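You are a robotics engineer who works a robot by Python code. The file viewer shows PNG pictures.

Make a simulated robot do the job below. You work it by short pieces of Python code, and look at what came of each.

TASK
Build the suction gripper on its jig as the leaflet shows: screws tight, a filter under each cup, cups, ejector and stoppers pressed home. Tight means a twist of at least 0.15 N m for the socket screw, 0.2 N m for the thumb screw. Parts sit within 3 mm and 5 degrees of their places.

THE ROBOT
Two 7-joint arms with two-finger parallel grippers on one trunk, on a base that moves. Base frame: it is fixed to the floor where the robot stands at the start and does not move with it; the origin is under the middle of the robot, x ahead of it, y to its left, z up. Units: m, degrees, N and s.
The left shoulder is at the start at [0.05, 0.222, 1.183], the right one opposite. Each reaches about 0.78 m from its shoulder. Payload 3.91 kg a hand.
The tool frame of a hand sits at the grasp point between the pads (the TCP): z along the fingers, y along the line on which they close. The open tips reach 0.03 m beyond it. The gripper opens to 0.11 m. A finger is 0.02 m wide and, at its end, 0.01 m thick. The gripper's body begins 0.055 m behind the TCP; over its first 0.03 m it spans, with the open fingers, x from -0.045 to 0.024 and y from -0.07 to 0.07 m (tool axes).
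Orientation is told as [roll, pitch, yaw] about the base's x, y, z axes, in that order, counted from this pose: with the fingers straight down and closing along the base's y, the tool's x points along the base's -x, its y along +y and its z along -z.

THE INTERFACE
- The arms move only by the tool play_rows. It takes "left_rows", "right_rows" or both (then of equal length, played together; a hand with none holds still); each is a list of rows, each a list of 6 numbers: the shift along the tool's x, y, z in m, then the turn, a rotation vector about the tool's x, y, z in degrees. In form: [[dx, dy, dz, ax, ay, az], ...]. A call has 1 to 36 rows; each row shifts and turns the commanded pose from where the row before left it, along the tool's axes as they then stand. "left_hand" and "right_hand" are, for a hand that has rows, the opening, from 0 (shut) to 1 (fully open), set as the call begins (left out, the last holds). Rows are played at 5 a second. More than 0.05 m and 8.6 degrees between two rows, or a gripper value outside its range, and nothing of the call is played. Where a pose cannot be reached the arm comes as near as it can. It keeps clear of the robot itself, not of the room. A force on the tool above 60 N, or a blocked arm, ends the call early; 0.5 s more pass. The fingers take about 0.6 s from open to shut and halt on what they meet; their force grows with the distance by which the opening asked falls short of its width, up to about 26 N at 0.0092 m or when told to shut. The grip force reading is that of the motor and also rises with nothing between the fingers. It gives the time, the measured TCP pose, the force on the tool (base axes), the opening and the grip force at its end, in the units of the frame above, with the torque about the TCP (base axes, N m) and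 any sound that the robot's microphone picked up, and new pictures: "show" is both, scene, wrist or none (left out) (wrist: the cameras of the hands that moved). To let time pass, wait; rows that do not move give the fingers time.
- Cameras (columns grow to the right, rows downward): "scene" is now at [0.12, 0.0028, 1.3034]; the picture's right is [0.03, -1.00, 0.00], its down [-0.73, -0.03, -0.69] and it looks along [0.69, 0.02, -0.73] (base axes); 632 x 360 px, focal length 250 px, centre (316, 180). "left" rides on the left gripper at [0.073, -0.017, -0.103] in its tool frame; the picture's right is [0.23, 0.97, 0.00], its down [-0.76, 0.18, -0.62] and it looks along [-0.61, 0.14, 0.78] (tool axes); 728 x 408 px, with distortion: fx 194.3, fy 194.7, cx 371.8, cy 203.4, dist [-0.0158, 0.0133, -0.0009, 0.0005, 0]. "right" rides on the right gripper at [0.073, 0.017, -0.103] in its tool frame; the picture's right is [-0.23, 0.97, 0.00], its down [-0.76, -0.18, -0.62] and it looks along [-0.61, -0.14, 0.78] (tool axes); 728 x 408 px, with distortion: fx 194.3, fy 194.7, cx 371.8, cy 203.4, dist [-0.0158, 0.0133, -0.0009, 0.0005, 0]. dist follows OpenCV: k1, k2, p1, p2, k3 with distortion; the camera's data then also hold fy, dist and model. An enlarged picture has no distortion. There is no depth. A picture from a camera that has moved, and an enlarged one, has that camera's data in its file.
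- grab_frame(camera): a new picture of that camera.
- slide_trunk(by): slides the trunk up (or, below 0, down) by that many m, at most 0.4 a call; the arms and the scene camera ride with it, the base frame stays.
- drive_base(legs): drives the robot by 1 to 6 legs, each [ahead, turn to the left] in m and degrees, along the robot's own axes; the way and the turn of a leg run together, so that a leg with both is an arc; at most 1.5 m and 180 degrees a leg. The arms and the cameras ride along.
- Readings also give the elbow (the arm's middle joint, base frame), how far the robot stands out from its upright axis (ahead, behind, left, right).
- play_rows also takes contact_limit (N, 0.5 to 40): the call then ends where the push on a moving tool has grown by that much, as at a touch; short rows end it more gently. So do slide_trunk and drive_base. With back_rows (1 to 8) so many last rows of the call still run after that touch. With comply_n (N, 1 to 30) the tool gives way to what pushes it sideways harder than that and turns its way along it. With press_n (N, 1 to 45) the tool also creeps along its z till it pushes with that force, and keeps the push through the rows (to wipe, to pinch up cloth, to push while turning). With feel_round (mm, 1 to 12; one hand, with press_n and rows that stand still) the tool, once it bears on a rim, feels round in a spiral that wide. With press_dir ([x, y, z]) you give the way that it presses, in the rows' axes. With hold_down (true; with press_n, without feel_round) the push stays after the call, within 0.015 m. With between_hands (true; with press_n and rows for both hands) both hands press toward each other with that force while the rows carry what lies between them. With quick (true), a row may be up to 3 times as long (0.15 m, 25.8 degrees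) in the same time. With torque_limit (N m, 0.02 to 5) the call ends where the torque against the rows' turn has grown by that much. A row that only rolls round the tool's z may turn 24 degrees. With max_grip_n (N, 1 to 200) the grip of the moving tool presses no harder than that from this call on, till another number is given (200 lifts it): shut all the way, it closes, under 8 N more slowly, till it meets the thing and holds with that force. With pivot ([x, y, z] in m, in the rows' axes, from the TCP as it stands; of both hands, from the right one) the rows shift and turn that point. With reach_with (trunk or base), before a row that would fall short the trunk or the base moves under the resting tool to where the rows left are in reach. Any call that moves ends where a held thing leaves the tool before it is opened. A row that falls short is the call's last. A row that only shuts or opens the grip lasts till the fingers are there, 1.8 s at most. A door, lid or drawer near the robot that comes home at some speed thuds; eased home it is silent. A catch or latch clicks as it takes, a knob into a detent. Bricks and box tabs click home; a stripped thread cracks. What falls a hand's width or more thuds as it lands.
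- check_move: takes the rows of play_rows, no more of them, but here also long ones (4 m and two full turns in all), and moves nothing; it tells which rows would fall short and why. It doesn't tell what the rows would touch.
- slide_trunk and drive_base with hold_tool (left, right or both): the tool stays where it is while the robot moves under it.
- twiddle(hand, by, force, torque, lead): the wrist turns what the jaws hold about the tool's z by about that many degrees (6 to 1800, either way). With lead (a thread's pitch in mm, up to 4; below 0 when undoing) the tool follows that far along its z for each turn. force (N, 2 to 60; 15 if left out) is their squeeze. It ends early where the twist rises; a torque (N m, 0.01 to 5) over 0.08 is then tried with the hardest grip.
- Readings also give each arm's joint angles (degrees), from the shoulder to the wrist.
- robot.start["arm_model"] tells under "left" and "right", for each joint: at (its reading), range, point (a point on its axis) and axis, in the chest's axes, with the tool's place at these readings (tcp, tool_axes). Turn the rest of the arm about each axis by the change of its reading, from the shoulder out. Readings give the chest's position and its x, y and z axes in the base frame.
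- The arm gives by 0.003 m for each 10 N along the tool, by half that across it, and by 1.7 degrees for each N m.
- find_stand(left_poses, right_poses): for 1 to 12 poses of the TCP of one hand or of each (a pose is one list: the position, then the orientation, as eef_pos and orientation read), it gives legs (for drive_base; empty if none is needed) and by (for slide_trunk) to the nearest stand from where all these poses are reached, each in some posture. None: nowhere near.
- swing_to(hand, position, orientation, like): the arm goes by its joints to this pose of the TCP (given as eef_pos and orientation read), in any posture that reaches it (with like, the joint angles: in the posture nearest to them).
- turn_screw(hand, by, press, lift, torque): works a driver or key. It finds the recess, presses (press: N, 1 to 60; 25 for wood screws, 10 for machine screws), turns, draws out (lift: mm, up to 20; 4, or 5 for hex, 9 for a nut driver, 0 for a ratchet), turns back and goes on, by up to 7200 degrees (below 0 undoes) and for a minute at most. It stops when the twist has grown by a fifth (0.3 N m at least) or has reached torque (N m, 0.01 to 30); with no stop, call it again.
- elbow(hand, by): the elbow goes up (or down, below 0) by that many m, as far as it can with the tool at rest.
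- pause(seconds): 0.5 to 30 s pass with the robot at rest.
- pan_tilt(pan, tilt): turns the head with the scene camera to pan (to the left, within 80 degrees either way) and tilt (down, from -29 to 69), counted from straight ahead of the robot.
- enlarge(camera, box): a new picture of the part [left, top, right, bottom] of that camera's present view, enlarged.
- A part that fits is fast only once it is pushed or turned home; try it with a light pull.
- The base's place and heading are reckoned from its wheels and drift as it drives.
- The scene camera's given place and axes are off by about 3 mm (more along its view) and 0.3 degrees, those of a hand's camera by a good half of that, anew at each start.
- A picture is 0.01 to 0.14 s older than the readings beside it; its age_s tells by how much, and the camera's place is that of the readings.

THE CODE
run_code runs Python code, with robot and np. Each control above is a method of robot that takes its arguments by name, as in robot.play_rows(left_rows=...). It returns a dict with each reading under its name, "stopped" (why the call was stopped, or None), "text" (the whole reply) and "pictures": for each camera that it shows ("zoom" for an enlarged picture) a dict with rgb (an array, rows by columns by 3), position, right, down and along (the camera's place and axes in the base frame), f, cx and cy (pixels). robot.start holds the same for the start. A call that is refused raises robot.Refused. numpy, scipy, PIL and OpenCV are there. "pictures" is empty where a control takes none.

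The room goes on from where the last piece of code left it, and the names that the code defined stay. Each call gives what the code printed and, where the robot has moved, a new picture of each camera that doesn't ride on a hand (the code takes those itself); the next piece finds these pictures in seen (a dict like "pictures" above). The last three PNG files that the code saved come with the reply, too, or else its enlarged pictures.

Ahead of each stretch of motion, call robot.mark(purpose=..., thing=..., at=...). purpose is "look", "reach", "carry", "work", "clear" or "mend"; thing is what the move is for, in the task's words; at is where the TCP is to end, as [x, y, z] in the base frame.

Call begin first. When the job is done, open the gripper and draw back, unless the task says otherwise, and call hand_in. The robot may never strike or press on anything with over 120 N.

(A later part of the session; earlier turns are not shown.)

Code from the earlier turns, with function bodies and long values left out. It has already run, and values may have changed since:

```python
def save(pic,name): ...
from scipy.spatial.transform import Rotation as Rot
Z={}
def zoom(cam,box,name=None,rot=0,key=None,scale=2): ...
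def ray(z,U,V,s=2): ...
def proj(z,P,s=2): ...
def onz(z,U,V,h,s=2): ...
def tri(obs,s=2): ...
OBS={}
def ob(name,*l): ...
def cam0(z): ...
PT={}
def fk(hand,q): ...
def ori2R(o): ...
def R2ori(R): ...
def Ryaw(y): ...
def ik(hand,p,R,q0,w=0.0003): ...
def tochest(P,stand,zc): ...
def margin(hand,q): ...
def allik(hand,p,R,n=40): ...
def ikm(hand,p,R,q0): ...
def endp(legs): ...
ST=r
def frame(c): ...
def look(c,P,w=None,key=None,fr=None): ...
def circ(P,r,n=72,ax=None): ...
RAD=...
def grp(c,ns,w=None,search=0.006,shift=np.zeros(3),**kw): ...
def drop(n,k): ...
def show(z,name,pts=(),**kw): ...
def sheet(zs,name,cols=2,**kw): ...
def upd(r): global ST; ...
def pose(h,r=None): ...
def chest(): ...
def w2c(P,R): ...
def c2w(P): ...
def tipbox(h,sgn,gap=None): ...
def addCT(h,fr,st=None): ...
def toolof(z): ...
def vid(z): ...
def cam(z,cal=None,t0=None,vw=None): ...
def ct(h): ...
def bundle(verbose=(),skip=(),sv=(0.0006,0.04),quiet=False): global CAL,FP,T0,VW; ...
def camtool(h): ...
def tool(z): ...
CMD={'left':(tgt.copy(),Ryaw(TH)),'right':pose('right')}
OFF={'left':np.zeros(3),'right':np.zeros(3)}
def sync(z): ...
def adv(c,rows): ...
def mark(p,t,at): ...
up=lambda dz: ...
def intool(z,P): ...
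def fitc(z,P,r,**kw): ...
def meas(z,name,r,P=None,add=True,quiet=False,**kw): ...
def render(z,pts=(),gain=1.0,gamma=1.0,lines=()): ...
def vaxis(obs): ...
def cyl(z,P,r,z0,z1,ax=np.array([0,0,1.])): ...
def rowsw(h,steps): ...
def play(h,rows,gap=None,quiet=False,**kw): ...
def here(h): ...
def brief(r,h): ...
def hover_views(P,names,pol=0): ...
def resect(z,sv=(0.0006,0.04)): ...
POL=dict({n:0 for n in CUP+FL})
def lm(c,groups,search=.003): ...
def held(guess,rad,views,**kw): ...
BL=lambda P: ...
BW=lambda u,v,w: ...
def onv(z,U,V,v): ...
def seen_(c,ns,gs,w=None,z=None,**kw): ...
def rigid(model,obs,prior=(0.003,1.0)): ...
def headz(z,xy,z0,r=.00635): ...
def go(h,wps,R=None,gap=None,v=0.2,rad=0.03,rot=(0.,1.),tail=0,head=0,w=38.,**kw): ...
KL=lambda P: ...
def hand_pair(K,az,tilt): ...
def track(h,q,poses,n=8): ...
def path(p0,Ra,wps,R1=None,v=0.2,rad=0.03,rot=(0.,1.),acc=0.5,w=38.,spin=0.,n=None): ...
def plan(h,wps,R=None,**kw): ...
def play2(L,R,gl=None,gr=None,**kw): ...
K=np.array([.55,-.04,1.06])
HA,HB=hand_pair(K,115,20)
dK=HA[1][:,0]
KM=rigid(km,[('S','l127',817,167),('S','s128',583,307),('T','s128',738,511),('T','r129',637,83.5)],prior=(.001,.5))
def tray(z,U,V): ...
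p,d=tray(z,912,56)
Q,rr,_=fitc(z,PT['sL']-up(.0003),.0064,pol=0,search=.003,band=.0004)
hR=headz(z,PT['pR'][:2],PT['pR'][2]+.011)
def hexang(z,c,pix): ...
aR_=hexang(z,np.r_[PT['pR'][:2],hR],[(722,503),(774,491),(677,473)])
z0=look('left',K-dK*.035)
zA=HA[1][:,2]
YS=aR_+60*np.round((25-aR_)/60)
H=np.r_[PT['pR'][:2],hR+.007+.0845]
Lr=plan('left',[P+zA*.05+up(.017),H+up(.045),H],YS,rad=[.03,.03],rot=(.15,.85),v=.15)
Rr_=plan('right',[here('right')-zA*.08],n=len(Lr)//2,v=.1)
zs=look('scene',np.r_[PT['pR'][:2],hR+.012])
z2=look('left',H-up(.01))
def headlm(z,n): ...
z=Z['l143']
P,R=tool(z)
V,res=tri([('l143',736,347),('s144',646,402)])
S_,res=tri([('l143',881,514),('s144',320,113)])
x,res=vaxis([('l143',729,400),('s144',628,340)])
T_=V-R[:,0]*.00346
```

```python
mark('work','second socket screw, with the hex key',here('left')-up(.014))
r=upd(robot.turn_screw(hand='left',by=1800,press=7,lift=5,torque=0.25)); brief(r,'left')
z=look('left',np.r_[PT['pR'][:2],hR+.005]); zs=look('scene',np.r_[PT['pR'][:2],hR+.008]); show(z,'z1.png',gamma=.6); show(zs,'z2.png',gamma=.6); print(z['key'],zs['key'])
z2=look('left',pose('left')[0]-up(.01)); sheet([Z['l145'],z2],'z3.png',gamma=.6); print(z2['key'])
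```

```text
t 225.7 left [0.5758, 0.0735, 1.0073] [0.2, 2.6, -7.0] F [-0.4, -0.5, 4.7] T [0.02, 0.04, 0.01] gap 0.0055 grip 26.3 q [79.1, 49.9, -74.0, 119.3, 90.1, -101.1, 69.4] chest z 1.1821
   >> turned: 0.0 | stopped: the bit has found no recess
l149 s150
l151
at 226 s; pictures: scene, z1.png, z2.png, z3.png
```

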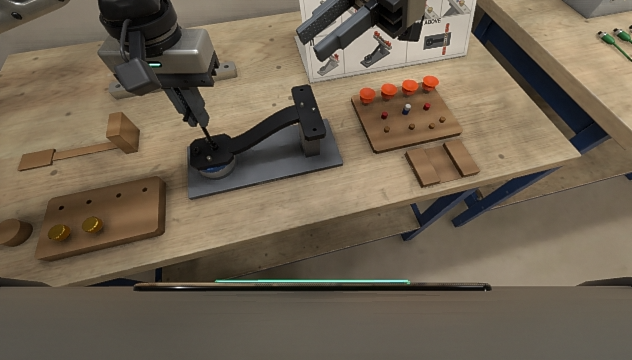

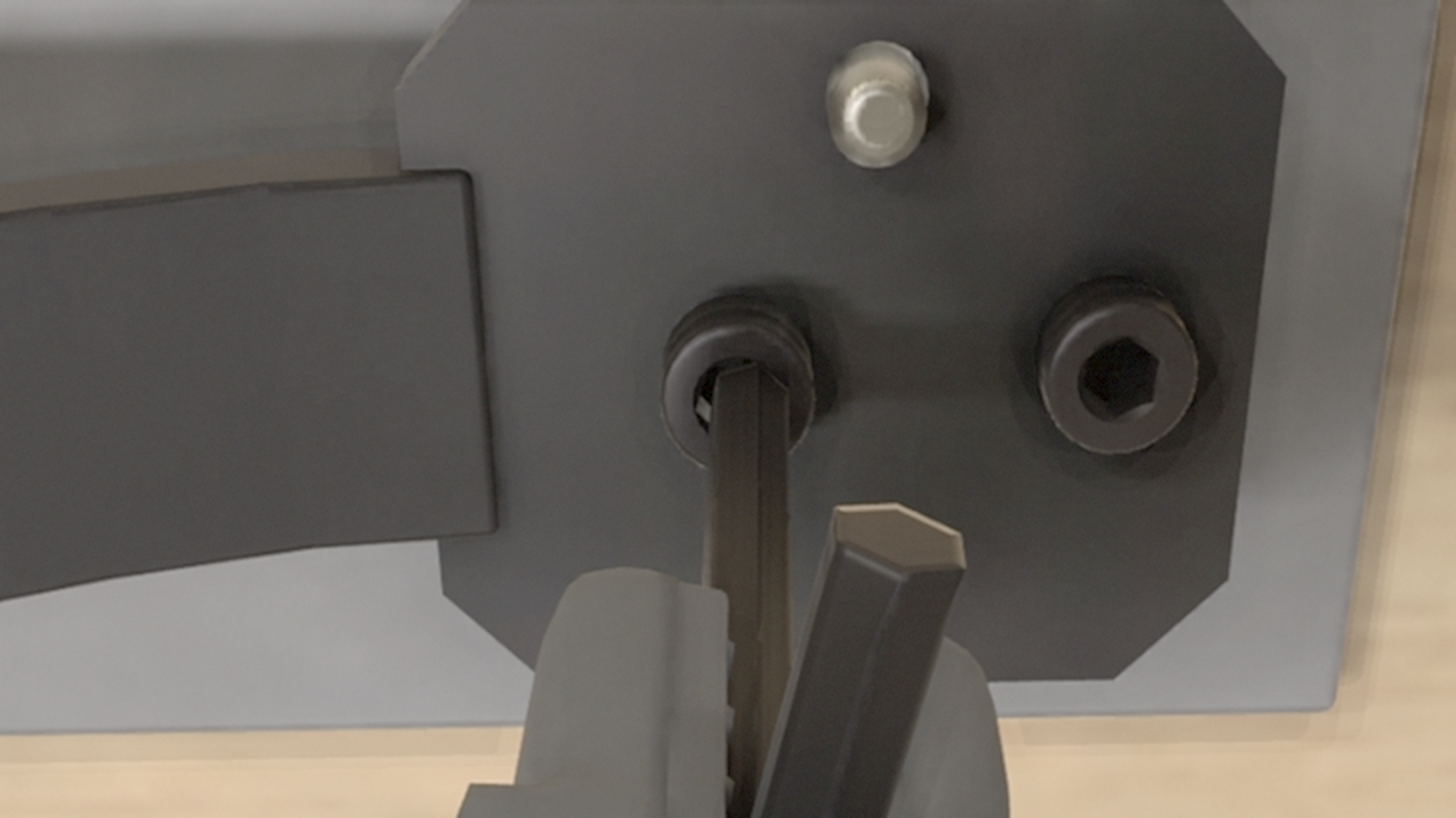

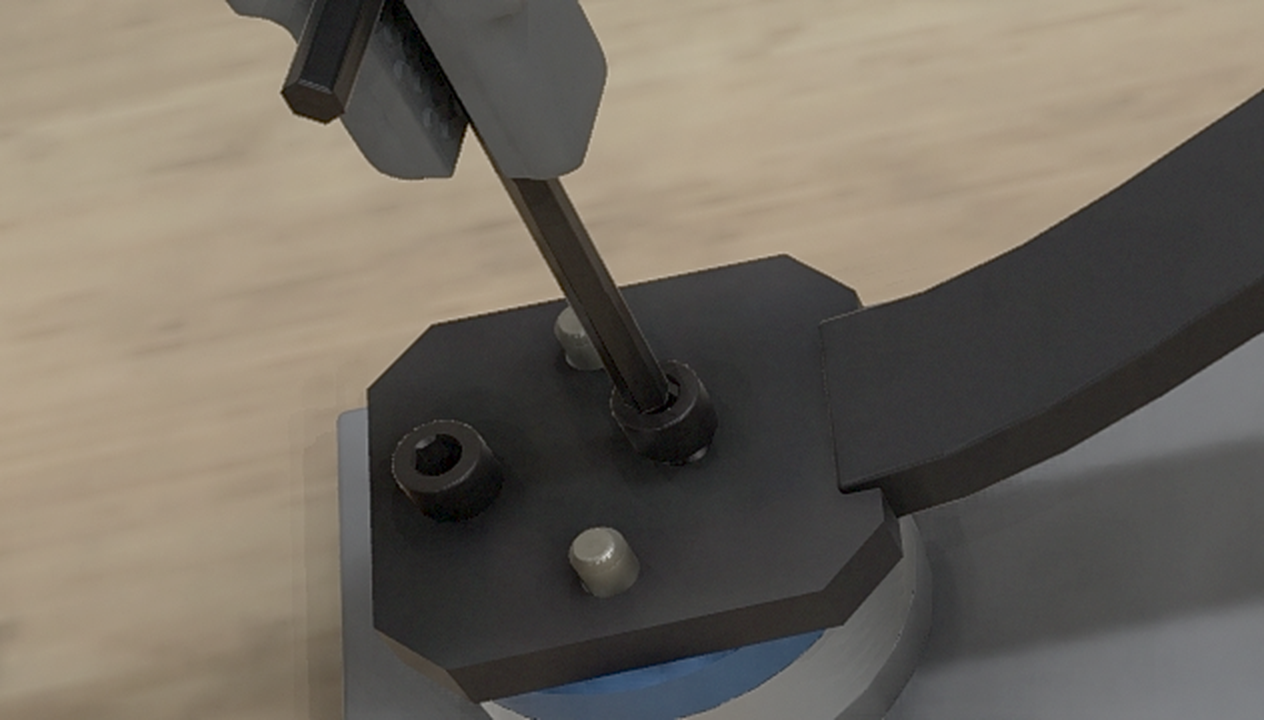

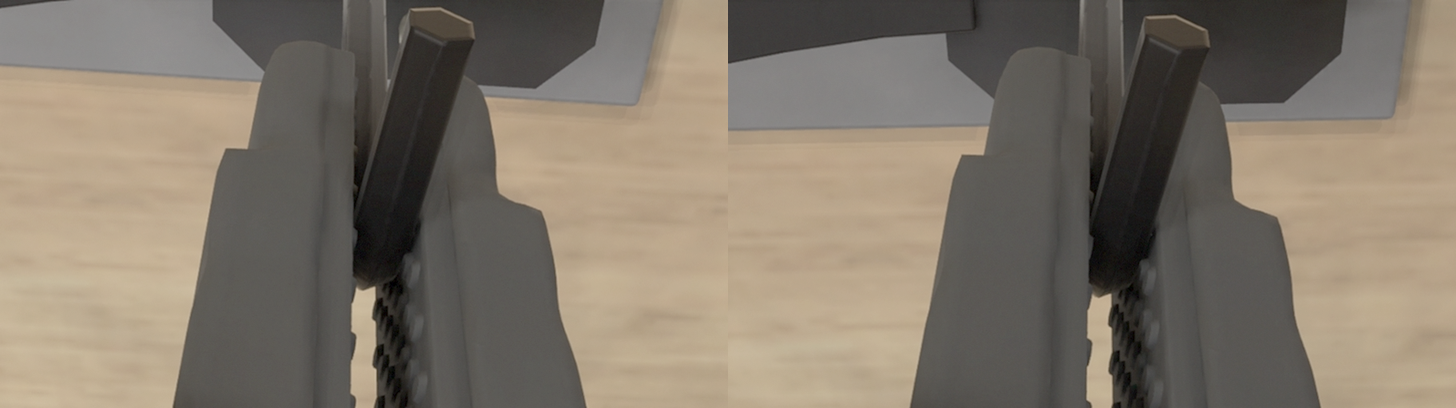

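```python
z=Z['l149']; headlm(z,'sL'); headlm(Z['s150'],'sL'); a=lm('left',[['phB','phA']]); resect(Z['s150'])
V,res=tri([('l149',755,363),('s150',643,414)]); print('vertex in tool',intool(z,V)*1000,res)
P,R=tool(z); CMD['left']=(P,R); OFF['left']=np.zeros(3); print(P,R2ori(R))
TK=np.array([.0008,-.0002,.0851]); YS=-2.
H=np.r_[PT['pR'][:2],hR+.0065]-Ryaw(YS)@TK
mark('mend','hex key over the second socket screw',H)
go('left',[P+up(.003),H],R=YS,v=.02,rad=.002,rot=(.25,1))
z=look('left',np.r_[PT['pR'][:2],hR+.002]+[0,.008,0],w=.08); zs=look('scene',np.r_[PT['pR'][:2],hR+.002]+[0,.012,0],w=.09); show(z,'z1.png',gamma=.45,gain=1.5); show(zs,'z2.png',gamma=.45,gain=1.5); print(z['key'],zs['key'])
```

```text
sL l149 [1.61 1.01] r 6.45 e 0.05
sL s150 [ 0.42 -0.02] r 6.54 e 0.06
phB l152 d [1.13 0.8 ] r 4.48 e 0.02 
phA l152 d [1.11 0.75] r 4.49 e 0.03 
resect l152 3 pts, max res 1.6 [-0.74 -1.26 -0.73]
resect s150 1 pts, max res 0.1 [-0.05  0.25  0.01]
vertex in tool [ 4.4295 -0.2052 85.6082] [0.12, 0.12]
[0.5764 0.0737 1.0071] [ 0.1991  2.6309 -6.9501]
t 226.7 left [0.5726, 0.0739, 1.0114] [-0.1, -0.2, -1.9] F [-0.5, -0.3, -0.6] T [0.01, -0.02, 0.02] gap 0.0055 grip 26.5 q [79.4, 50.8, -73.5, 122.3, 88.6, -100.4, 76.2] chest z 1.182
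   >> left joints allow a turn about the tool's z of: [240.0, -90.0]
l153 s154
at 227 s; pictures: scene, z1.png, z2.png
```

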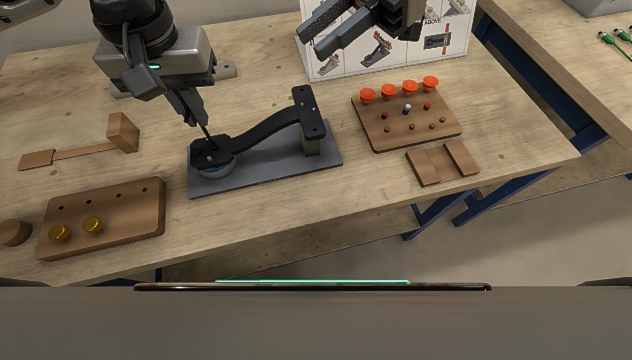

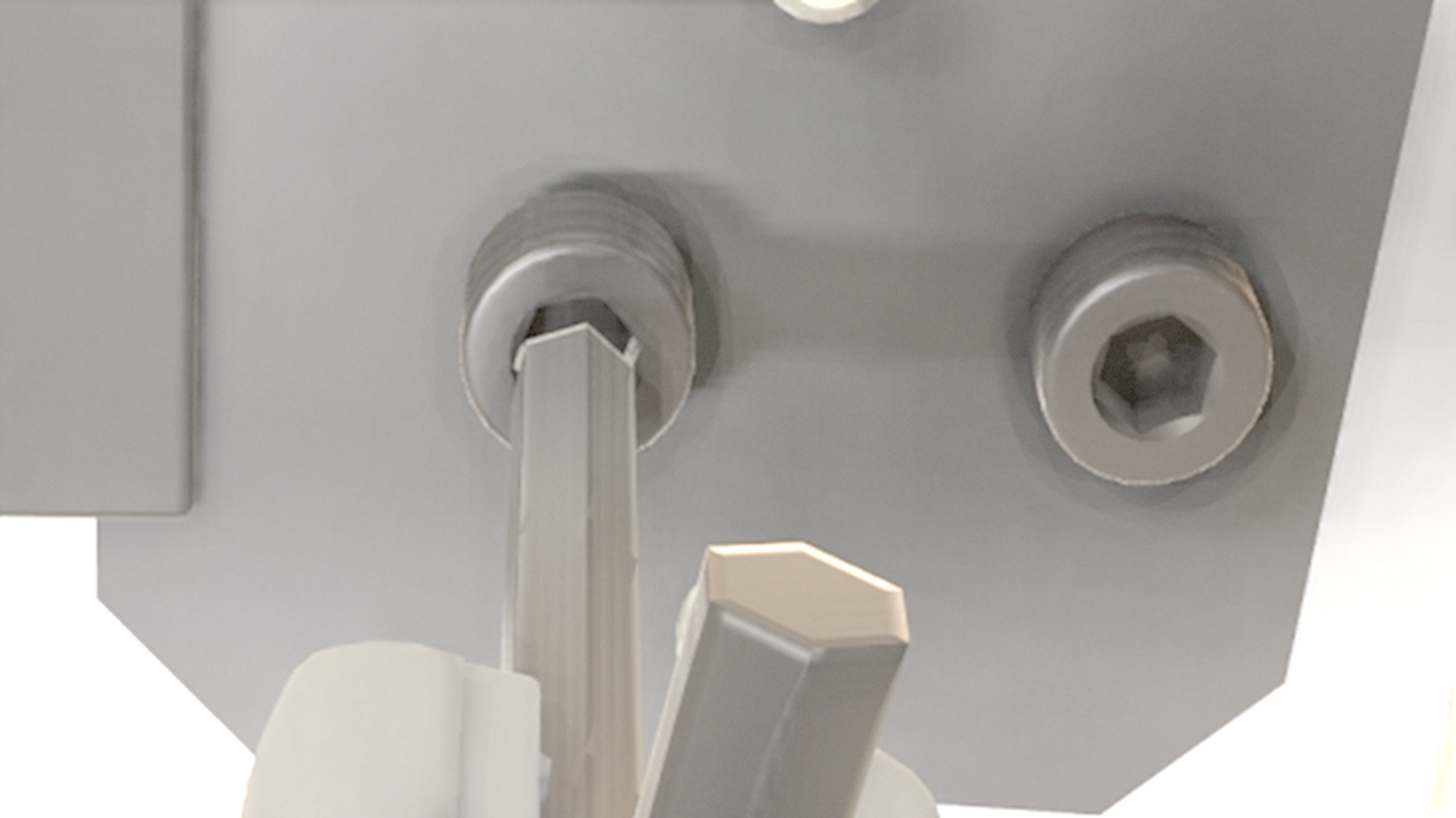

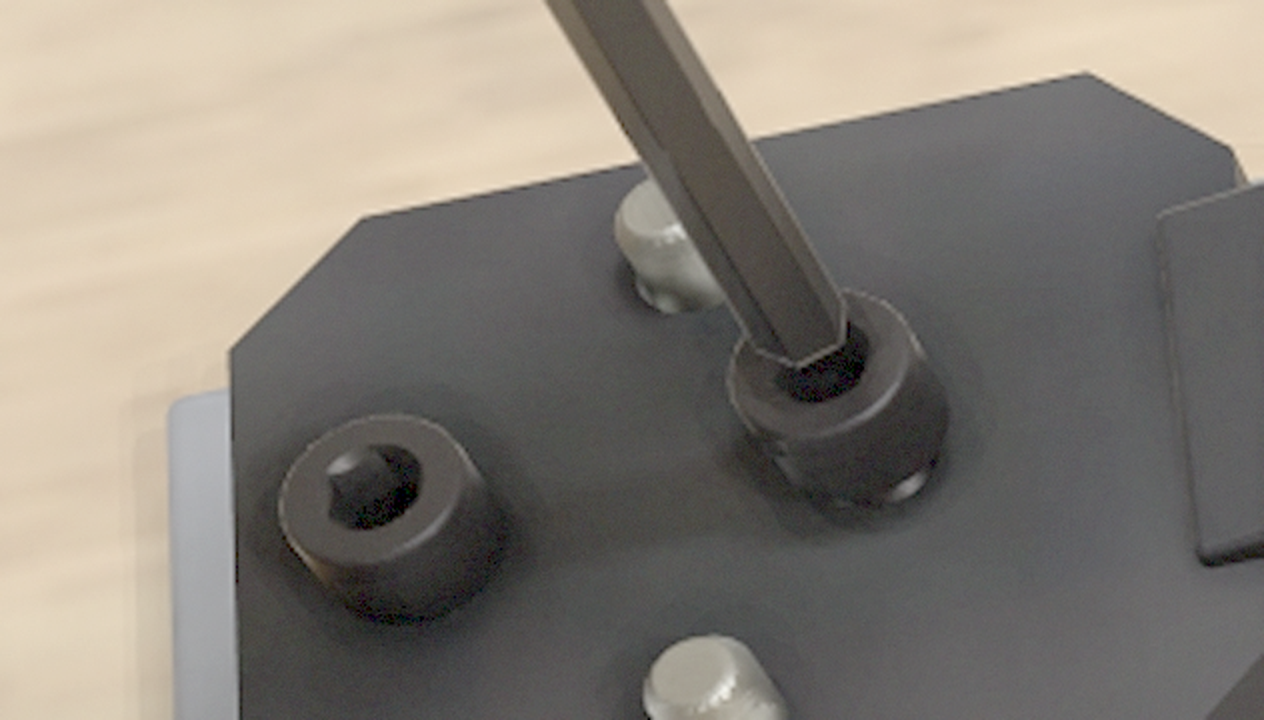

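```python
z=Z['l153']; zs=Z['s154']; headlm(z,'sL'); headlm(zs,'sL'); a=lm('left',[['phB','phA']]); resect(zs); sync(z)
obs=[]
for zz in (z,zs):
    Q,rr,e_=fitc(zz,np.r_[PT['pR'][:2],hR-.0003],.0064,pol=0,search=.0015,band=.0004); print(Q,rr,e_); obs.append((zz['key'],*proj(zz,Q)))
C_,res=tri(obs); C_=C_+up(.0003); print('head centre',C_,res,(C_-PT['pR'])*1000)
V,res=tri([('l153',586,322),('s154',799,367)]); print('vertex in tool',intool(z,V)*1000,res)
P,R=tool(z); T_=V-R[:,0]*.00346; print('tip to socket',(C_-T_)*1000)
aR_=hexang(z,C_,[(601,299),(539,308)]); aL_=hexang(z,PT['sL'],[(1172,314),(1217,349),(1202,412),(1138,434),(1096,400),(1108,338)])
print('key corners',[np.degrees(np.arctan2(*(onz(z,*p,T_[2])-T_)[[1,0]])).round(1) for p in [(586,322),(525,342),(635,362)]],R2ori(R))
sheet([z,zs],'z1.png',gamma=.45,gain=1.5,pts=[C_,T_])
```

```text
sL l153 [ 0.19 -0.44] r 6.44 e 0.05
sL s154 [ 0.31 -0.07] r 6.53 e 0.05
phB l155 d [-0.14 -0.99] r 4.45 e 0.03 
phA l155 d [-0.15 -1.15] r 4.44 e 0.03 
resect l155 3 pts, max res 1.0 [ 0.37  0.03 -0.26]
resect s154 1 pts, max res 0.1 [-0.07  0.19 -0.01]
tool [0.5724 0.0732 1.0116] [-0.04 -0.08 -1.9 ] off mm [-0.12 -0.41 -2.44] cmd ori [-0.  0. -2.]
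[0.5714 0.0736 0.9222] 0.0063310667322850995 0.03933061695676608
[0.5709 0.0734 0.9222] 0.006413332076108821 0.028996381604931135
head centre [0.5717 0.0737 0.9215] [0.06, 0.06] [-0.0069  0.2255 11.4619]
vertex in tool [ 4.521  -0.1553 85.6672] [0.03, 0.03]
tip to socket [ 0.2491  0.6425 -4.4102]
[ 173.1 -128.8] vertex dir mod 60: -7.8
[-176.3  126.5   63.5   -1.2  -55.6 -114.5] vertex dir mod 60: 3.7
key corners [np.float64(177.7), np.float64(-121.6), np.float64(120.0)] [-0.0386 -0.0809 -1.9005]
at 227 s; pictures: z1.png
```

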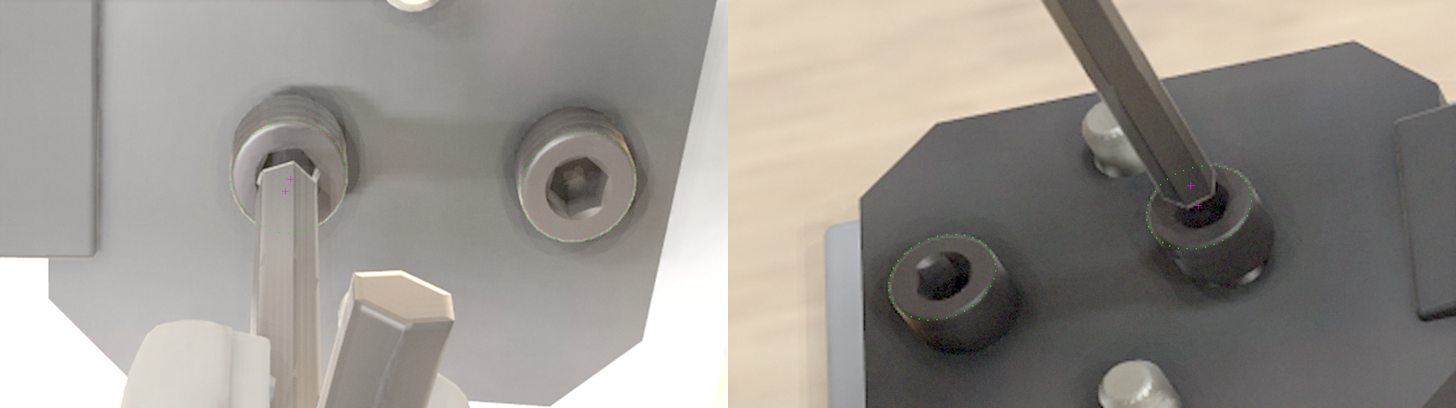

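```python
TK=intool(z,T_); print(TK*1000)
R=CMD['left'][1]; dw=C_-T_; P=here('left')
mark('work','second socket screw, with the hex key',P+dw-up(.004))
rows=[np.r_[R.T@np.r_[dw[:2],-.001]/2,0,0,3.25].tolist()]*2+[[0,0,.0012,0,0,0]]*2+[[0,0,.0007,0,0,0]]*10
r=play('left',rows,contact_limit=4)
z=look('left',C_+[0,.008,0],w=.08); zs=look('scene',C_+[0,.012,0],w=.09); headlm(z,'sL'); resect(z); print('tip below head top mm',(C_[2]-(tool(z)[0][2]-TK[2]))*1000)
sheet([z,zs],'z1.png',gamma=.45,gain=1.5)
```

```text
[ 1.061  -0.1553 85.6672]
t 229.7 left [0.5723, 0.0736, 1.0026] [-0.1, -0.1, -8.7] F [-0.4, -0.4, 2.8] T [0.0, -0.01, 0.01] gap 0.0055 grip 26.4 q [78.2, 51.0, -74.0, 122.4, 87.3, -99.6, 69.2] chest z 1.1821
   >> left joints allow a turn about the tool's z of: [240.0, -100.0]
sL l156 [1.01 0.48] r 6.44 e 0.05
resect l156 1 pts, max res 0.2 [-0.29 -0.89 -0.19]
tip below head top mm 5.177276096912431
at 230 s; pictures: scene, z1.png
```

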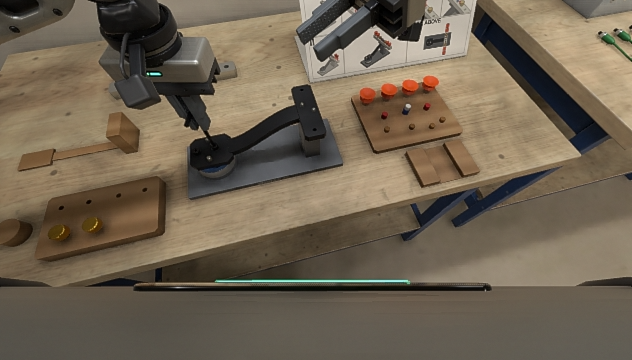

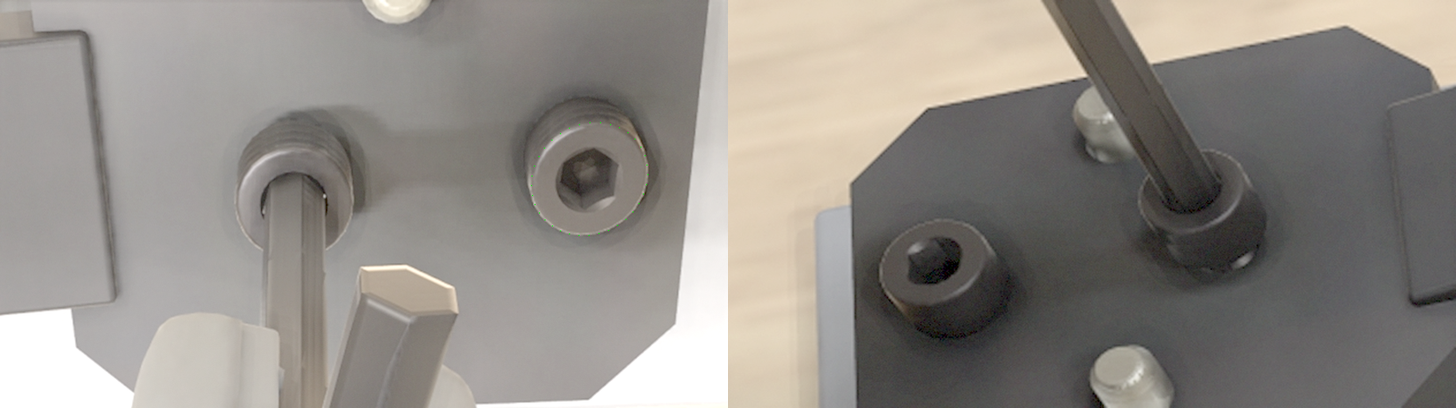

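```python
def spinrows(deg,step,lead=0.,tip=None,dz=0.):
    n=int(np.ceil(abs(deg)/step-1e-9)); a=deg/n; t=np.r_[(TK if tip is None else tip)[:2],0]; Q=Rot.from_rotvec([0,0,np.radians(a)]).as_matrix()
    return [np.r_[t-Q@t+[0,0,lead*a/360+dz/n],0,0,a].round(6).tolist()]*n
mark('work','second socket screw, with the hex key',here('left')-up(.0008))
r=play('left',spinrows(220,16,.00125),torque_limit=0.15)
def keyview(n='sL',C=None):
    C=C_ if C is None else C
    z=look('left',C,w=.1); zs=look('scene',C+[0,.012,0],w=.09); sheet([z,zs],'z1.png',gamma=.45,gain=1.5); return z,zs
z,zs=keyview(); headlm(zs,'sL'); resect(zs); headz(zs,PT['pR'][:2],C_[2]-.001)
```

```text
t 233.1 left [0.5708, 0.0748, 1.0014] [0.1, 0.3, 131.3] F [0.8, -0.1, 5.4] T [-0.01, -0.11, 0.03] gap 0.0055 grip 26.1 q [79.7, 51.7, -76.1, 122.8, 87.7, -98.0, -150.9] chest z 1.1817
   >> left joints allow a turn about the tool's z of: [20.0, -320.0]
sL s159 [ 0.43 -0.04] r 6.51 e 0.04
resect s159 1 pts, max res 0.1 [-0.06  0.26  0.  ]
s159 head top z 0.9207 lateral 0.03 r 6.26 e 0.03
at 233 s; pictures: scene, z1.png
```

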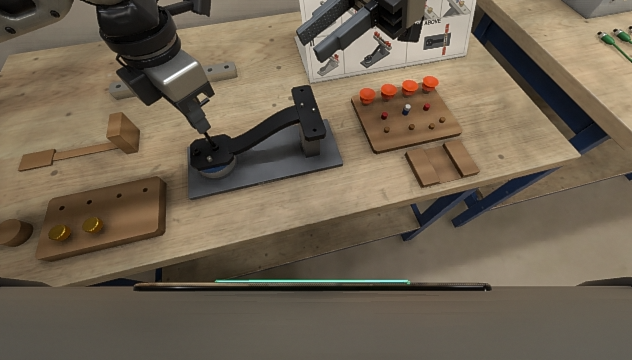

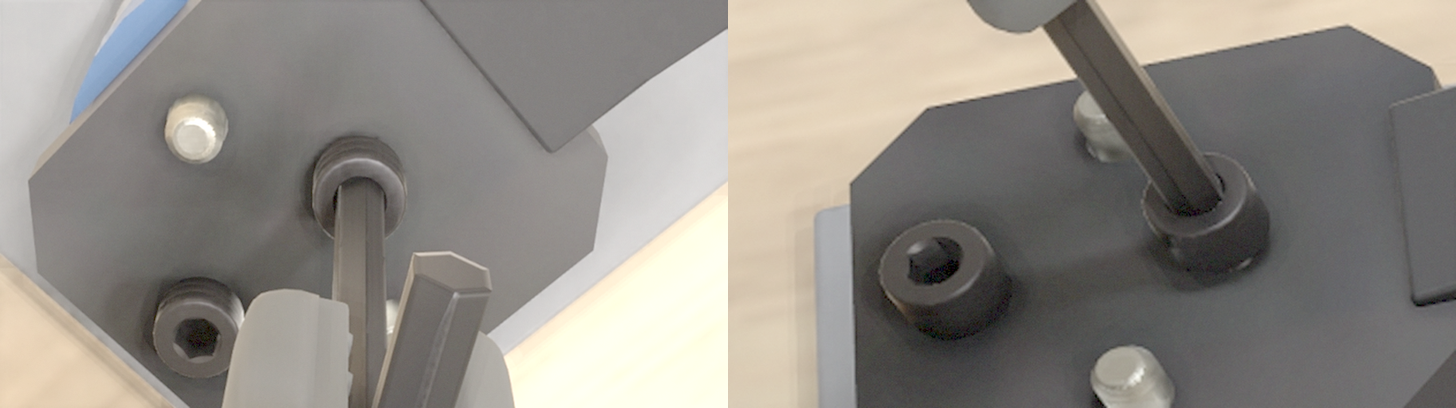

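```python
hR=.9207
rows=[[0,0,-.004,0,0,0]]*2+spinrows(-301.5,23.5,dz=-.001)
r=play('left',rows)
bundle(['sL'],quiet=True)
def socket(xy,h,lms=(['phB','phA'],),other='sL',pic=True):
    z=look('left',np.r_[xy,h],w=.11)
    if other: headlm(z,other)
    for g in lms:
        zz=look('left',np.mean([PT[n] for n in g],0))
        for n in g: meas(zz,n,RAD[n],search=.003,band=.0006,pol=POL.get(n,1))
    resect(z); sync(z)
    Q,rr,e_=fitc(z,np.r_[xy,h-.0003],.0064,pol=0,search=.0015,band=.0004); P,R=tool(z); T=P+R@TK
    print('head fit',((Q[:2]-xy)*1000).round(2),'r %.2f e %.2f'%(rr*1000,e_),'tip to head',((Q+up(.0003)-T)*1000).round(2))
    if pic: show(z,'z1.png',[T,T+R[:,0]*.00346,Q+up(.0003)],gamma=.45,gain=1.5)
    return Q+up(.0003)-T,z
dw,z=socket(PT['pR'][:2],hR,lms=(['jhN'],['jhF']))
zs=look('scene',C_+[0,.012,0],w=.09); headlm(zs,'sL'); resect(zs); P,R=tool(z); show(zs,'z2.png',[P+R@TK+R@[.00346*np.cos(a),.00346*np.sin(a),0] for a in np.radians(np.arange(0,360,60))],gamma=.45,gain=1.5)
```

```text
t 236.5 left [0.5708, 0.0747, 1.0094] [0.0, -0.1, 72.8] F [0.1, -0.5, 0.3] T [-0.01, 0.01, 0.0] gap 0.0055 grip 26.0 q [78.3, 50.9, -73.1, 122.5, 87.9, -100.5, 150.7] chest z 1.182
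   >> left joints allow a turn about the tool's z of: [320.0, -20.0]
rms mm 0.145 []
sL [0.5683 0.1065 0.9178] [0.2 0.2 0.5]
sL l160 [ 0.91 -1.15] r 6.26 e 0.07
code19:43: RuntimeWarning: divide by zero encountered in divide
  rr=r+t[i]+sub*(t[1]-t[0]); w=np.clip(e[j,i]/np.percentile(e[j,i],60),0,1); pts=np.stack([np.cos(a),np.sin(a)],1)*rr[:,None]
code19:43: RuntimeWarning: invalid value encountered in divide
  rr=r+t[i]+sub*(t[1]-t[0]); w=np.clip(e[j,i]/np.percentile(e[j,i],60),0,1); pts=np.stack([np.cos(a),np.sin(a)],1)*rr[:,None]
Traceback (most recent call last):
  File "code77", line 11, in socket
    for n in g: meas(zz,n,RAD[n],search=.003,band=.0006,pol=POL.get(n,1))
                ~~~~^^^^^^^^^^^^^^^^^^^^^^^^^^^^^^^^^^^^^^^^^^^^^^^^^^^^^
  File "code31", line 9, in meas
    Q,rr,e=fitc(z,P0,r,**kw); uv=proj(z,Q); c=z['px'][-1]; H,W=z['rgb'].shape[:2]
           ~~~~^^^^^^^^^^^^^
  File "code31", line 6, in fitc
    out=_fitc(z,P,r,**kw); c=z['draw'].pop(); z.setdefault('px',[]).append(proj(z,c)); return out
  File "code19", line 45, in fitc
    s=least_squares(f,[0,0,r],loss='cauchy',f_scale=0.1,x_scale=1e-3); P=P+s.x[0]*e1+s.x[1]*e2; r=r if fixr else s.x[2]; band*=0.8
ValueError: Residuals are not finite in the initial point.
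at 237 s; pictures: scene, 434_zoom.png, 436_zoom.png
```

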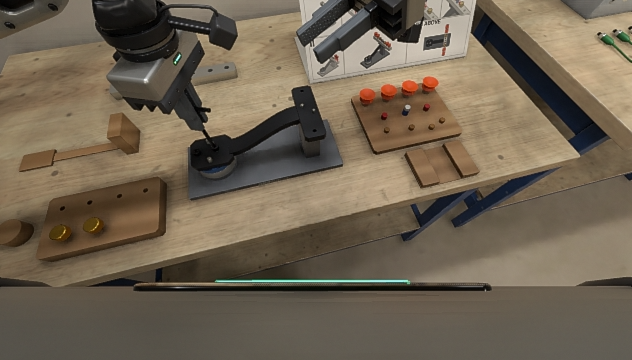

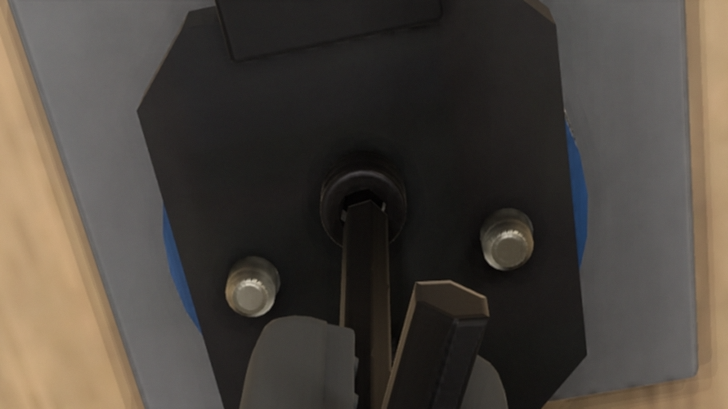

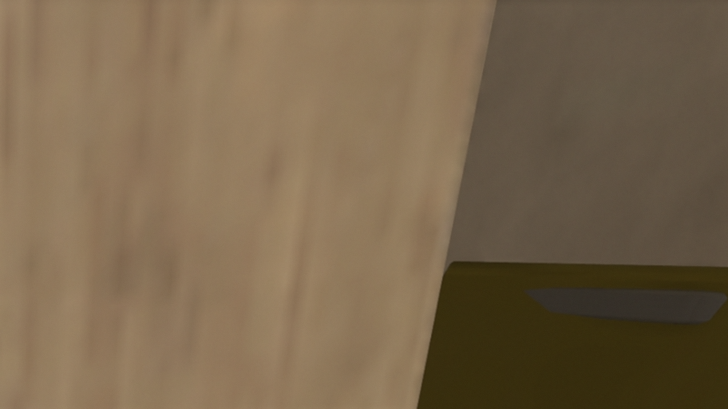

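```python
drop('sL','l160')
z=Z['l160']; zs=look('scene',C_+[0,.012,0],w=.09); headlm(zs,'sL'); resect(zs)
PT['sR']=np.r_[PT['pR'][:2],hR]; OBS['sR']=[]; headlm(z,'sR'); resect(z); P,R=tool(z); T=P+R@TK; print('tip to head',(PT['sR']-T)*1000); OBS.pop('sR')
hx=lambda T,R:[T+R@[.00346*np.cos(a),.00346*np.sin(a),0] for a in np.radians(np.arange(0,361,60))]
show(z,'z1.png',lines=[hx(T,R)],gamma=.45,gain=1.5); show(zs,'z2.png',lines=[hx(T,R)],gamma=.45,gain=1.5); print(zs['key'])
```

```text
sL s162 [0.12 0.01] r 6.54 e 0.04
resect s162 1 pts, max res 0.0 [-0.    0.07  0.01]
sR l160 [0.22 1.66] r 6.49 e 0.05
resect l160 1 pts, max res 0.3 [ 0.09 -1.42 -0.34]
tip to head [ 0.3276 -0.1122 -3.0701]
s162
at 237 s; pictures: z1.png, z2.png
```

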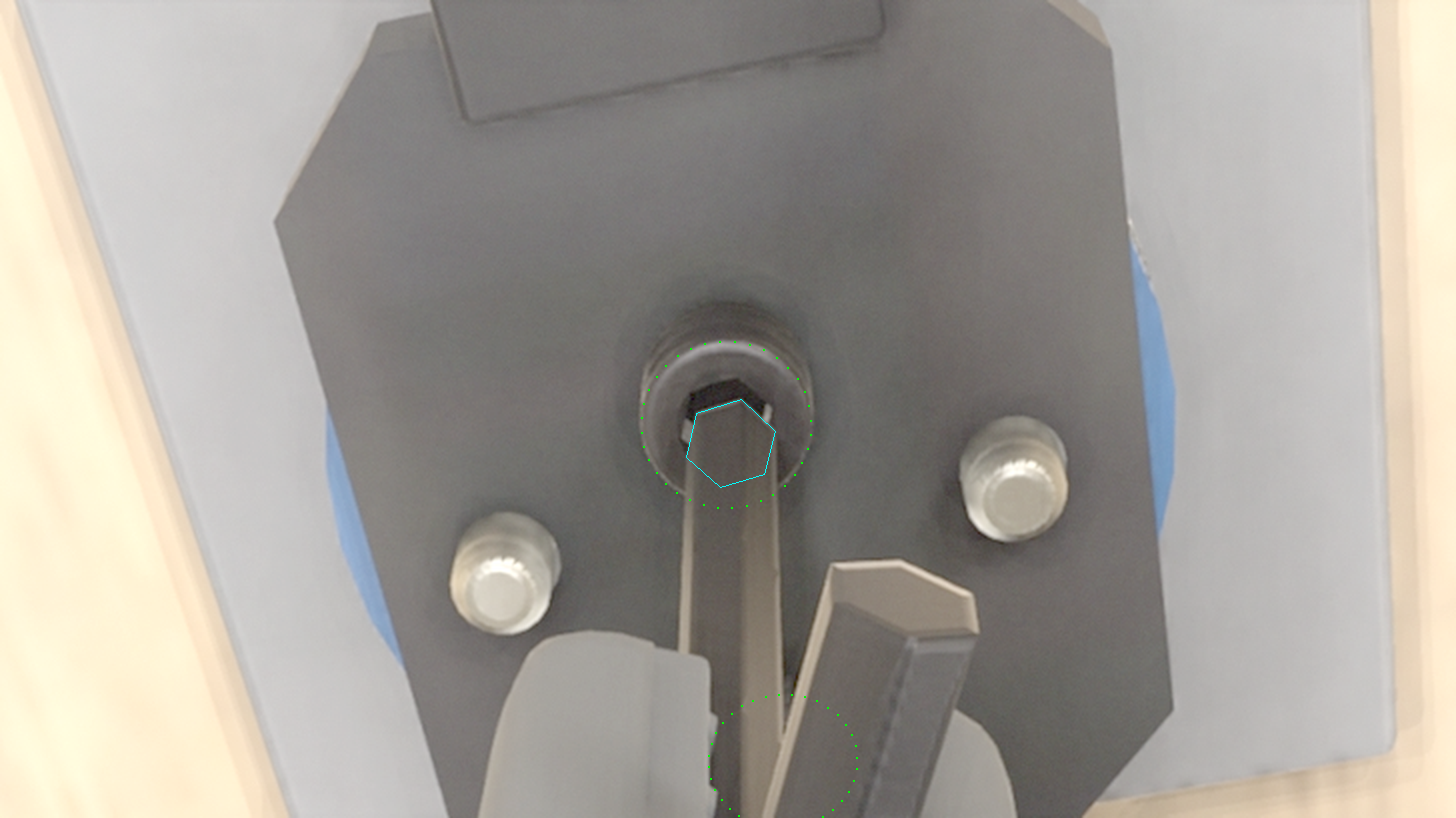

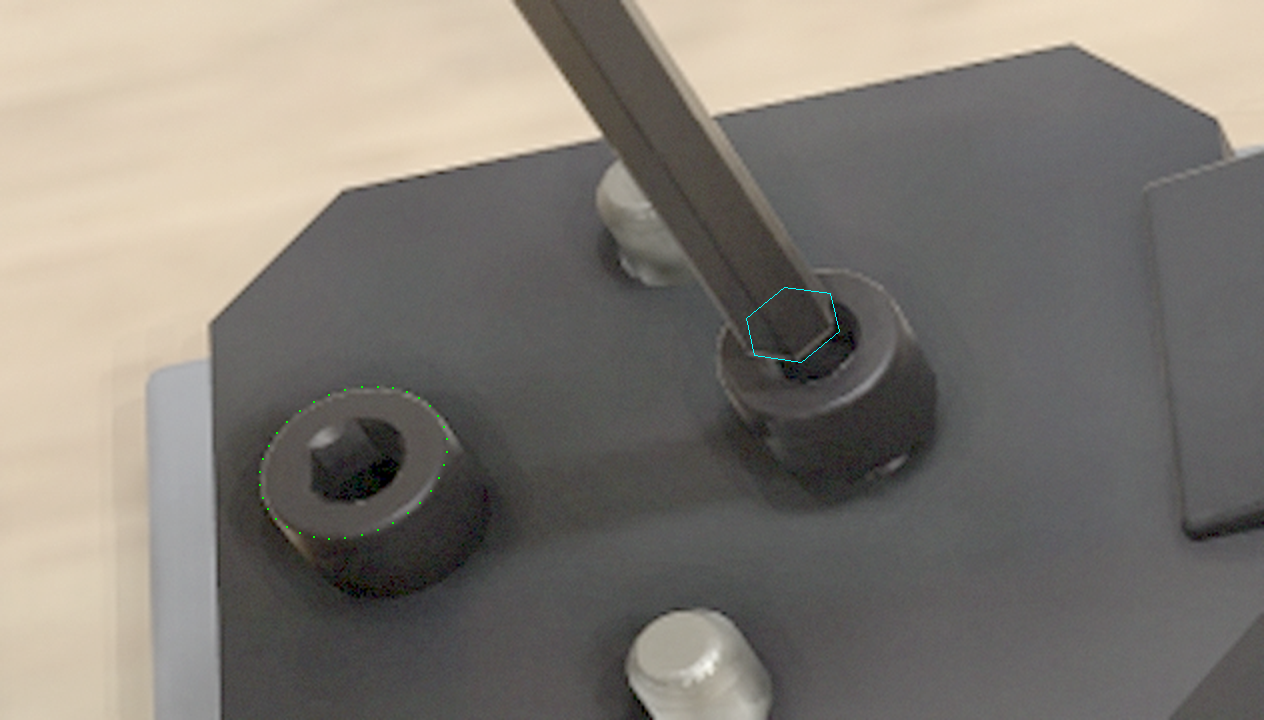

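```python
def seat(dxy,down):
    R=CMD['left'][1]; z0=pose('left')[0][2]; n=int(round((down-.002)/.0009))
    rows=[np.r_[R.T@np.r_[dxy,-.001],0,0,0].tolist(),[0,0,.001,0,0,0]]+[[0,0,(down-.002)/n,0,0,0]]*n
    r=play('left',rows,contact_limit=4); ok=not r['stopped'] or z0-r['left_eef_pos'][2]>down-.0025
    print('sank',round((z0-r['left_eef_pos'][2])*1000,1),'ok',ok); return ok
mark('work','second socket screw, with the hex key',here('left')-up(.009))
ok=seat([.00033,.0001],.0082)
if ok:
    r=play('left',spinrows(300,17,.00125),torque_limit=0.15)
z,zs=keyview(); headlm(zs,'sL'); resect(zs); hR=headz(zs,PT['pR'][:2],hR-.001)
```

```text
t 238.6 left [0.5714, 0.0743, 1.0025] [0.0, 0.0, 73.1] F [-0.8, 0.1, 1.4] T [0.0, 0.0, -0.04] gap 0.0055 grip 26.3 q [77.4, 51.0, -73.7, 122.4, 86.7, -99.7, 150.9] chest z 1.1821
   >> left joints allow a turn about the tool's z of: [320.0, -20.0]
sank 6.9 ok True
t 242.5 left [0.5715, 0.0738, 1.0015] [0.1, 0.1, 132.8] F [1.3, 0.1, 5.5] T [0.08, 0.03, -0.01] gap 0.0055 grip 26.3 q [81.3, 51.7, -78.0, 122.7, 88.2, -97.1, -149.3] chest z 1.1808
   >> left joints allow a turn about the tool's z of: [20.0, -320.0]
sL s164 [ 0.07 -0.06] r 6.55 e 0.04
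resect s164 1 pts, max res 0.0 [-0.04  0.05 -0.01]
s164 head top z 0.9202 lateral 0.03 r 6.27 e 0.03
at 243 s; pictures: scene, z1.png
```

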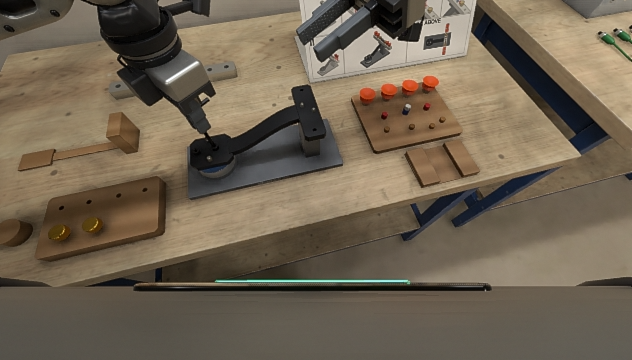

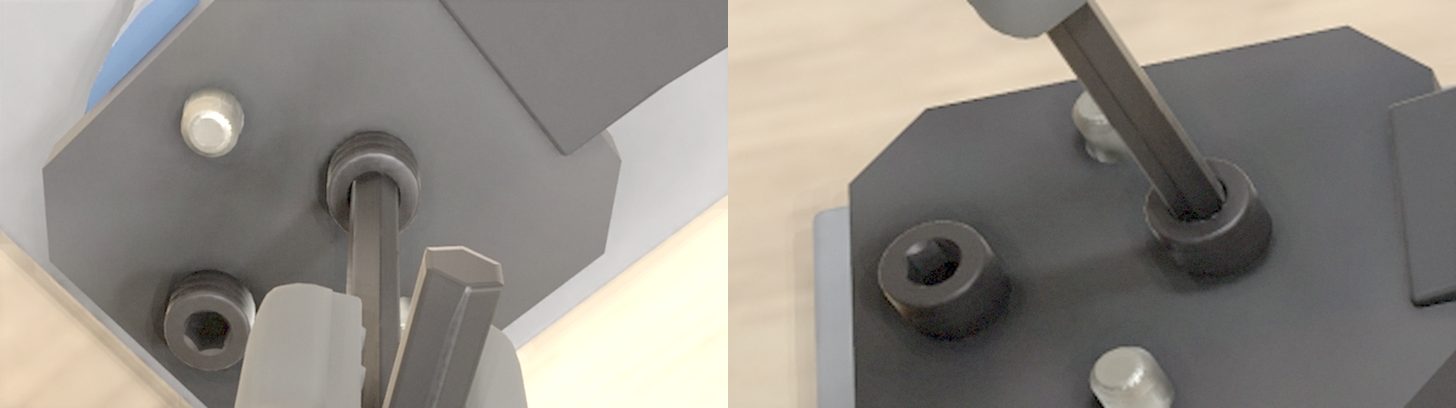

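```python
mark('work','second socket screw, with the hex key',here('left')-up(.001))
play('left',[[0,0,-.004,0,0,0]]*2+spinrows(-301.5,23.5,dz=-.001),quiet=True)
ok=seat([0,0],.0086)
if ok: r=play('left',spinrows(300,16,.00125),torque_limit=0.15)
z,zs=keyview(); headlm(zs,'sL'); resect(zs); hR=headz(zs,PT['pR'][:2],hR-.001); print(hR-PT['sL'][2])
```

```text
t 248.0 left [0.5711, 0.0748, 1.0019] [-0.3, -0.1, 74.6] F [-0.4, 0.2, 0.7] T [0.02, -0.03, 0.01] gap 0.0055 grip 25.7 q [79.7, 51.5, -76.5, 122.8, 87.3, -97.9, 152.5] chest z 1.1831
   >> left joints allow a turn about the tool's z of: [320.0, -20.0]
sank 6.9 ok True
t 252.3 left [0.57, 0.0744, 1.0004] [-0.3, 0.2, 134.2] F [1.4, -0.9, 2.2] T [0.0, -0.1, -0.01] gap 0.0055 grip 25.8 q [83.0, 51.8, -80.1, 123.0, 88.3, -96.1, -147.4] chest z 1.1803
   >> left joints allow a turn about the tool's z of: [20.0, -320.0]
sL s166 [-0.01 -0.04] r 6.53 e 0.05
resect s166 1 pts, max res 0.0 [-0.03 -0.   -0.01]
s166 head top z 0.9192 lateral 0.01 r 6.26 e 0.03
0.0014010236246948526
at 252 s; pictures: scene, z1.png
```

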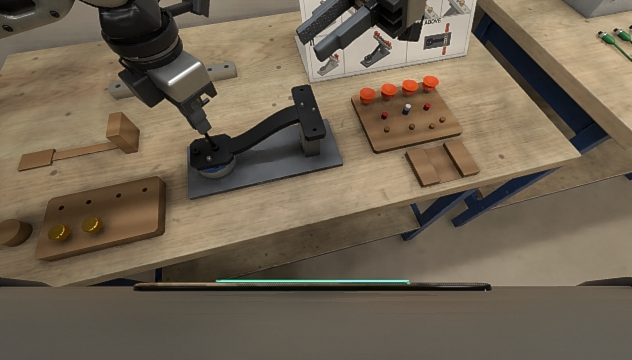

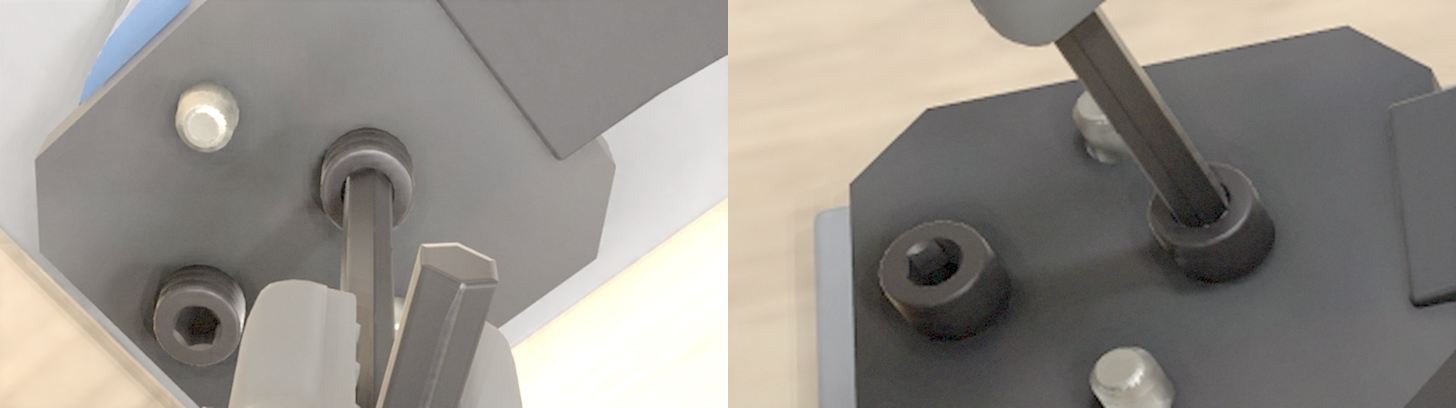

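```python
mark('work','second socket screw, with the hex key',here('left')-up(.001))
play('left',[[0,0,-.004,0,0,0]]*2+spinrows(-301.5,23.5,dz=-.001),quiet=True)
ok=seat([0,0],.0088)
if ok: r=play('left',spinrows(140,14,.00125)+spinrows(160,6.2,.00125),torque_limit=0.22)
z,zs=keyview(); headlm(zs,'sL'); resect(zs); hR=headz(zs,PT['pR'][:2],hR-.001); print(hR-PT['sL'][2])
```

```text
t 258.0 left [0.5714, 0.0739, 0.9985] [-0.1, 0.0, 75.8] F [0.0, 0.2, 2.2] T [0.01, 0.0, 0.0] gap 0.0055 grip 25.8 q [80.8, 51.7, -78.1, 122.6, 87.6, -96.9, 153.6] chest z 1.1841
   >> left joints allow a turn about the tool's z of: [320.0, -10.0]
sank 9.4 ok True
CMD reset
t 264.8 left [0.571, 0.0731, 0.9985] [-0.1, 0.3, 172.3] F [0.9, -0.2, -0.5] T [0.03, -0.02, 0.05] gap 0.0056 grip 26.0 q [84.2, 51.7, -81.3, 122.7, 89.1, -95.4, -109.4] chest z 1.1785
   >> left joints allow a turn about the tool's z of: [60.0, -280.0] | stopped in row 31 (left hand): the torque grew by the amount asked; the commanded pose is now the measured one
sL s168 [-0.03  0.  ] r 6.52 e 0.04
resect s168 1 pts, max res 0.0 [ 0.   -0.02 -0.  ]
s168 head top z 0.9185 lateral 0.17 r 6.42 e 0.05
0.0007011445479592204
at 265 s; pictures: scene, z1.png
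```

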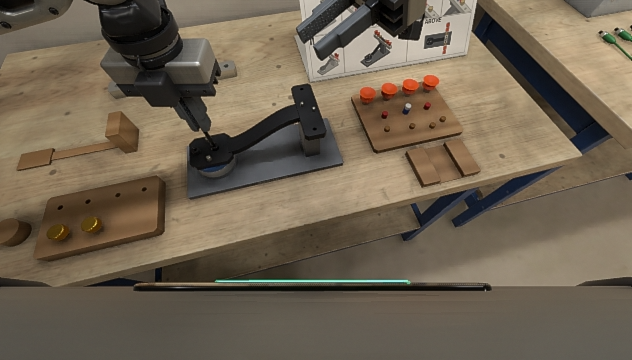

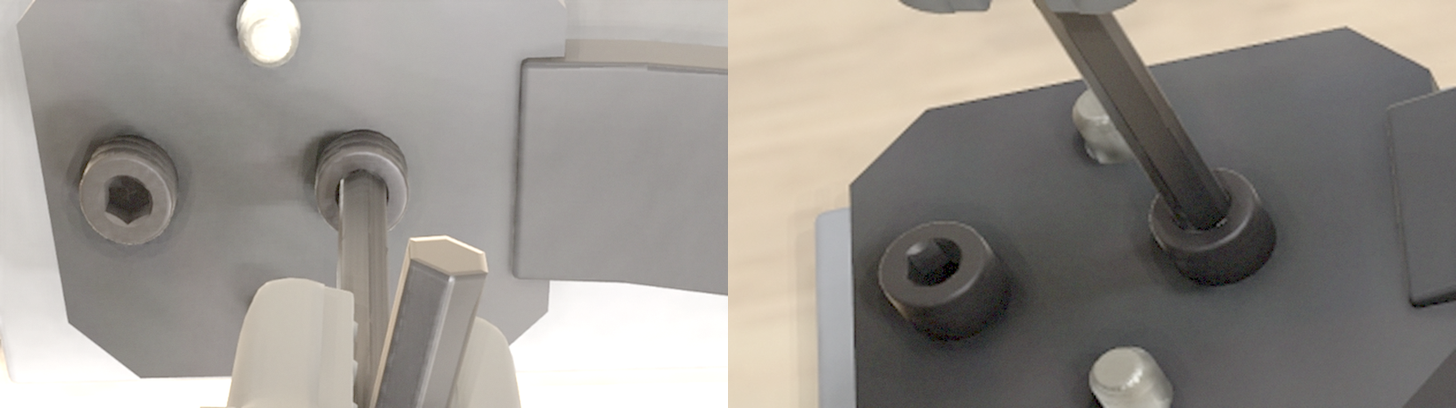

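```python
r=play('left',spinrows(2.0,.5)+[[0]*6]*2,torque_limit=0.3); print(r.get('left_mean force'))
```

```text
t 266.9 left [0.5715, 0.0732, 0.9985] [0.1, 0.0, 170.3] F [0.2, -0.8, 0.5] T [-0.05, 0.02, 0.18] gap 0.0056 grip 25.8 q [84.1, 51.7, -81.2, 122.4, 89.3, -95.4, -111.6] chest z 1.1784
   >> left joints allow a turn about the tool's z of: [60.0, -280.0]
[0.27, 0.07, -0.05]
at 267 s; pictures: scene
```

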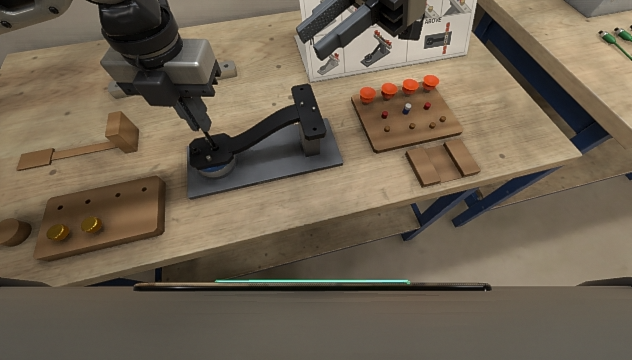

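```python
r=play('left',spinrows(2.0,.5)+[[0]*6]*2,torque_limit=0.2)
```

```text
t 268.2 left [0.5711, 0.0731, 0.9985] [0.1, 0.4, 168.0] F [2.9, -0.1, -0.8] T [-0.06, -0.02, 0.27] gap 0.0057 grip 25.7 q [84.1, 51.9, -81.1, 122.9, 88.9, -95.2, -113.7] chest z 1.1784
   >> left joints allow a turn about the tool's z of: [50.0, -280.0]
at 268 s; pictures: scene
```

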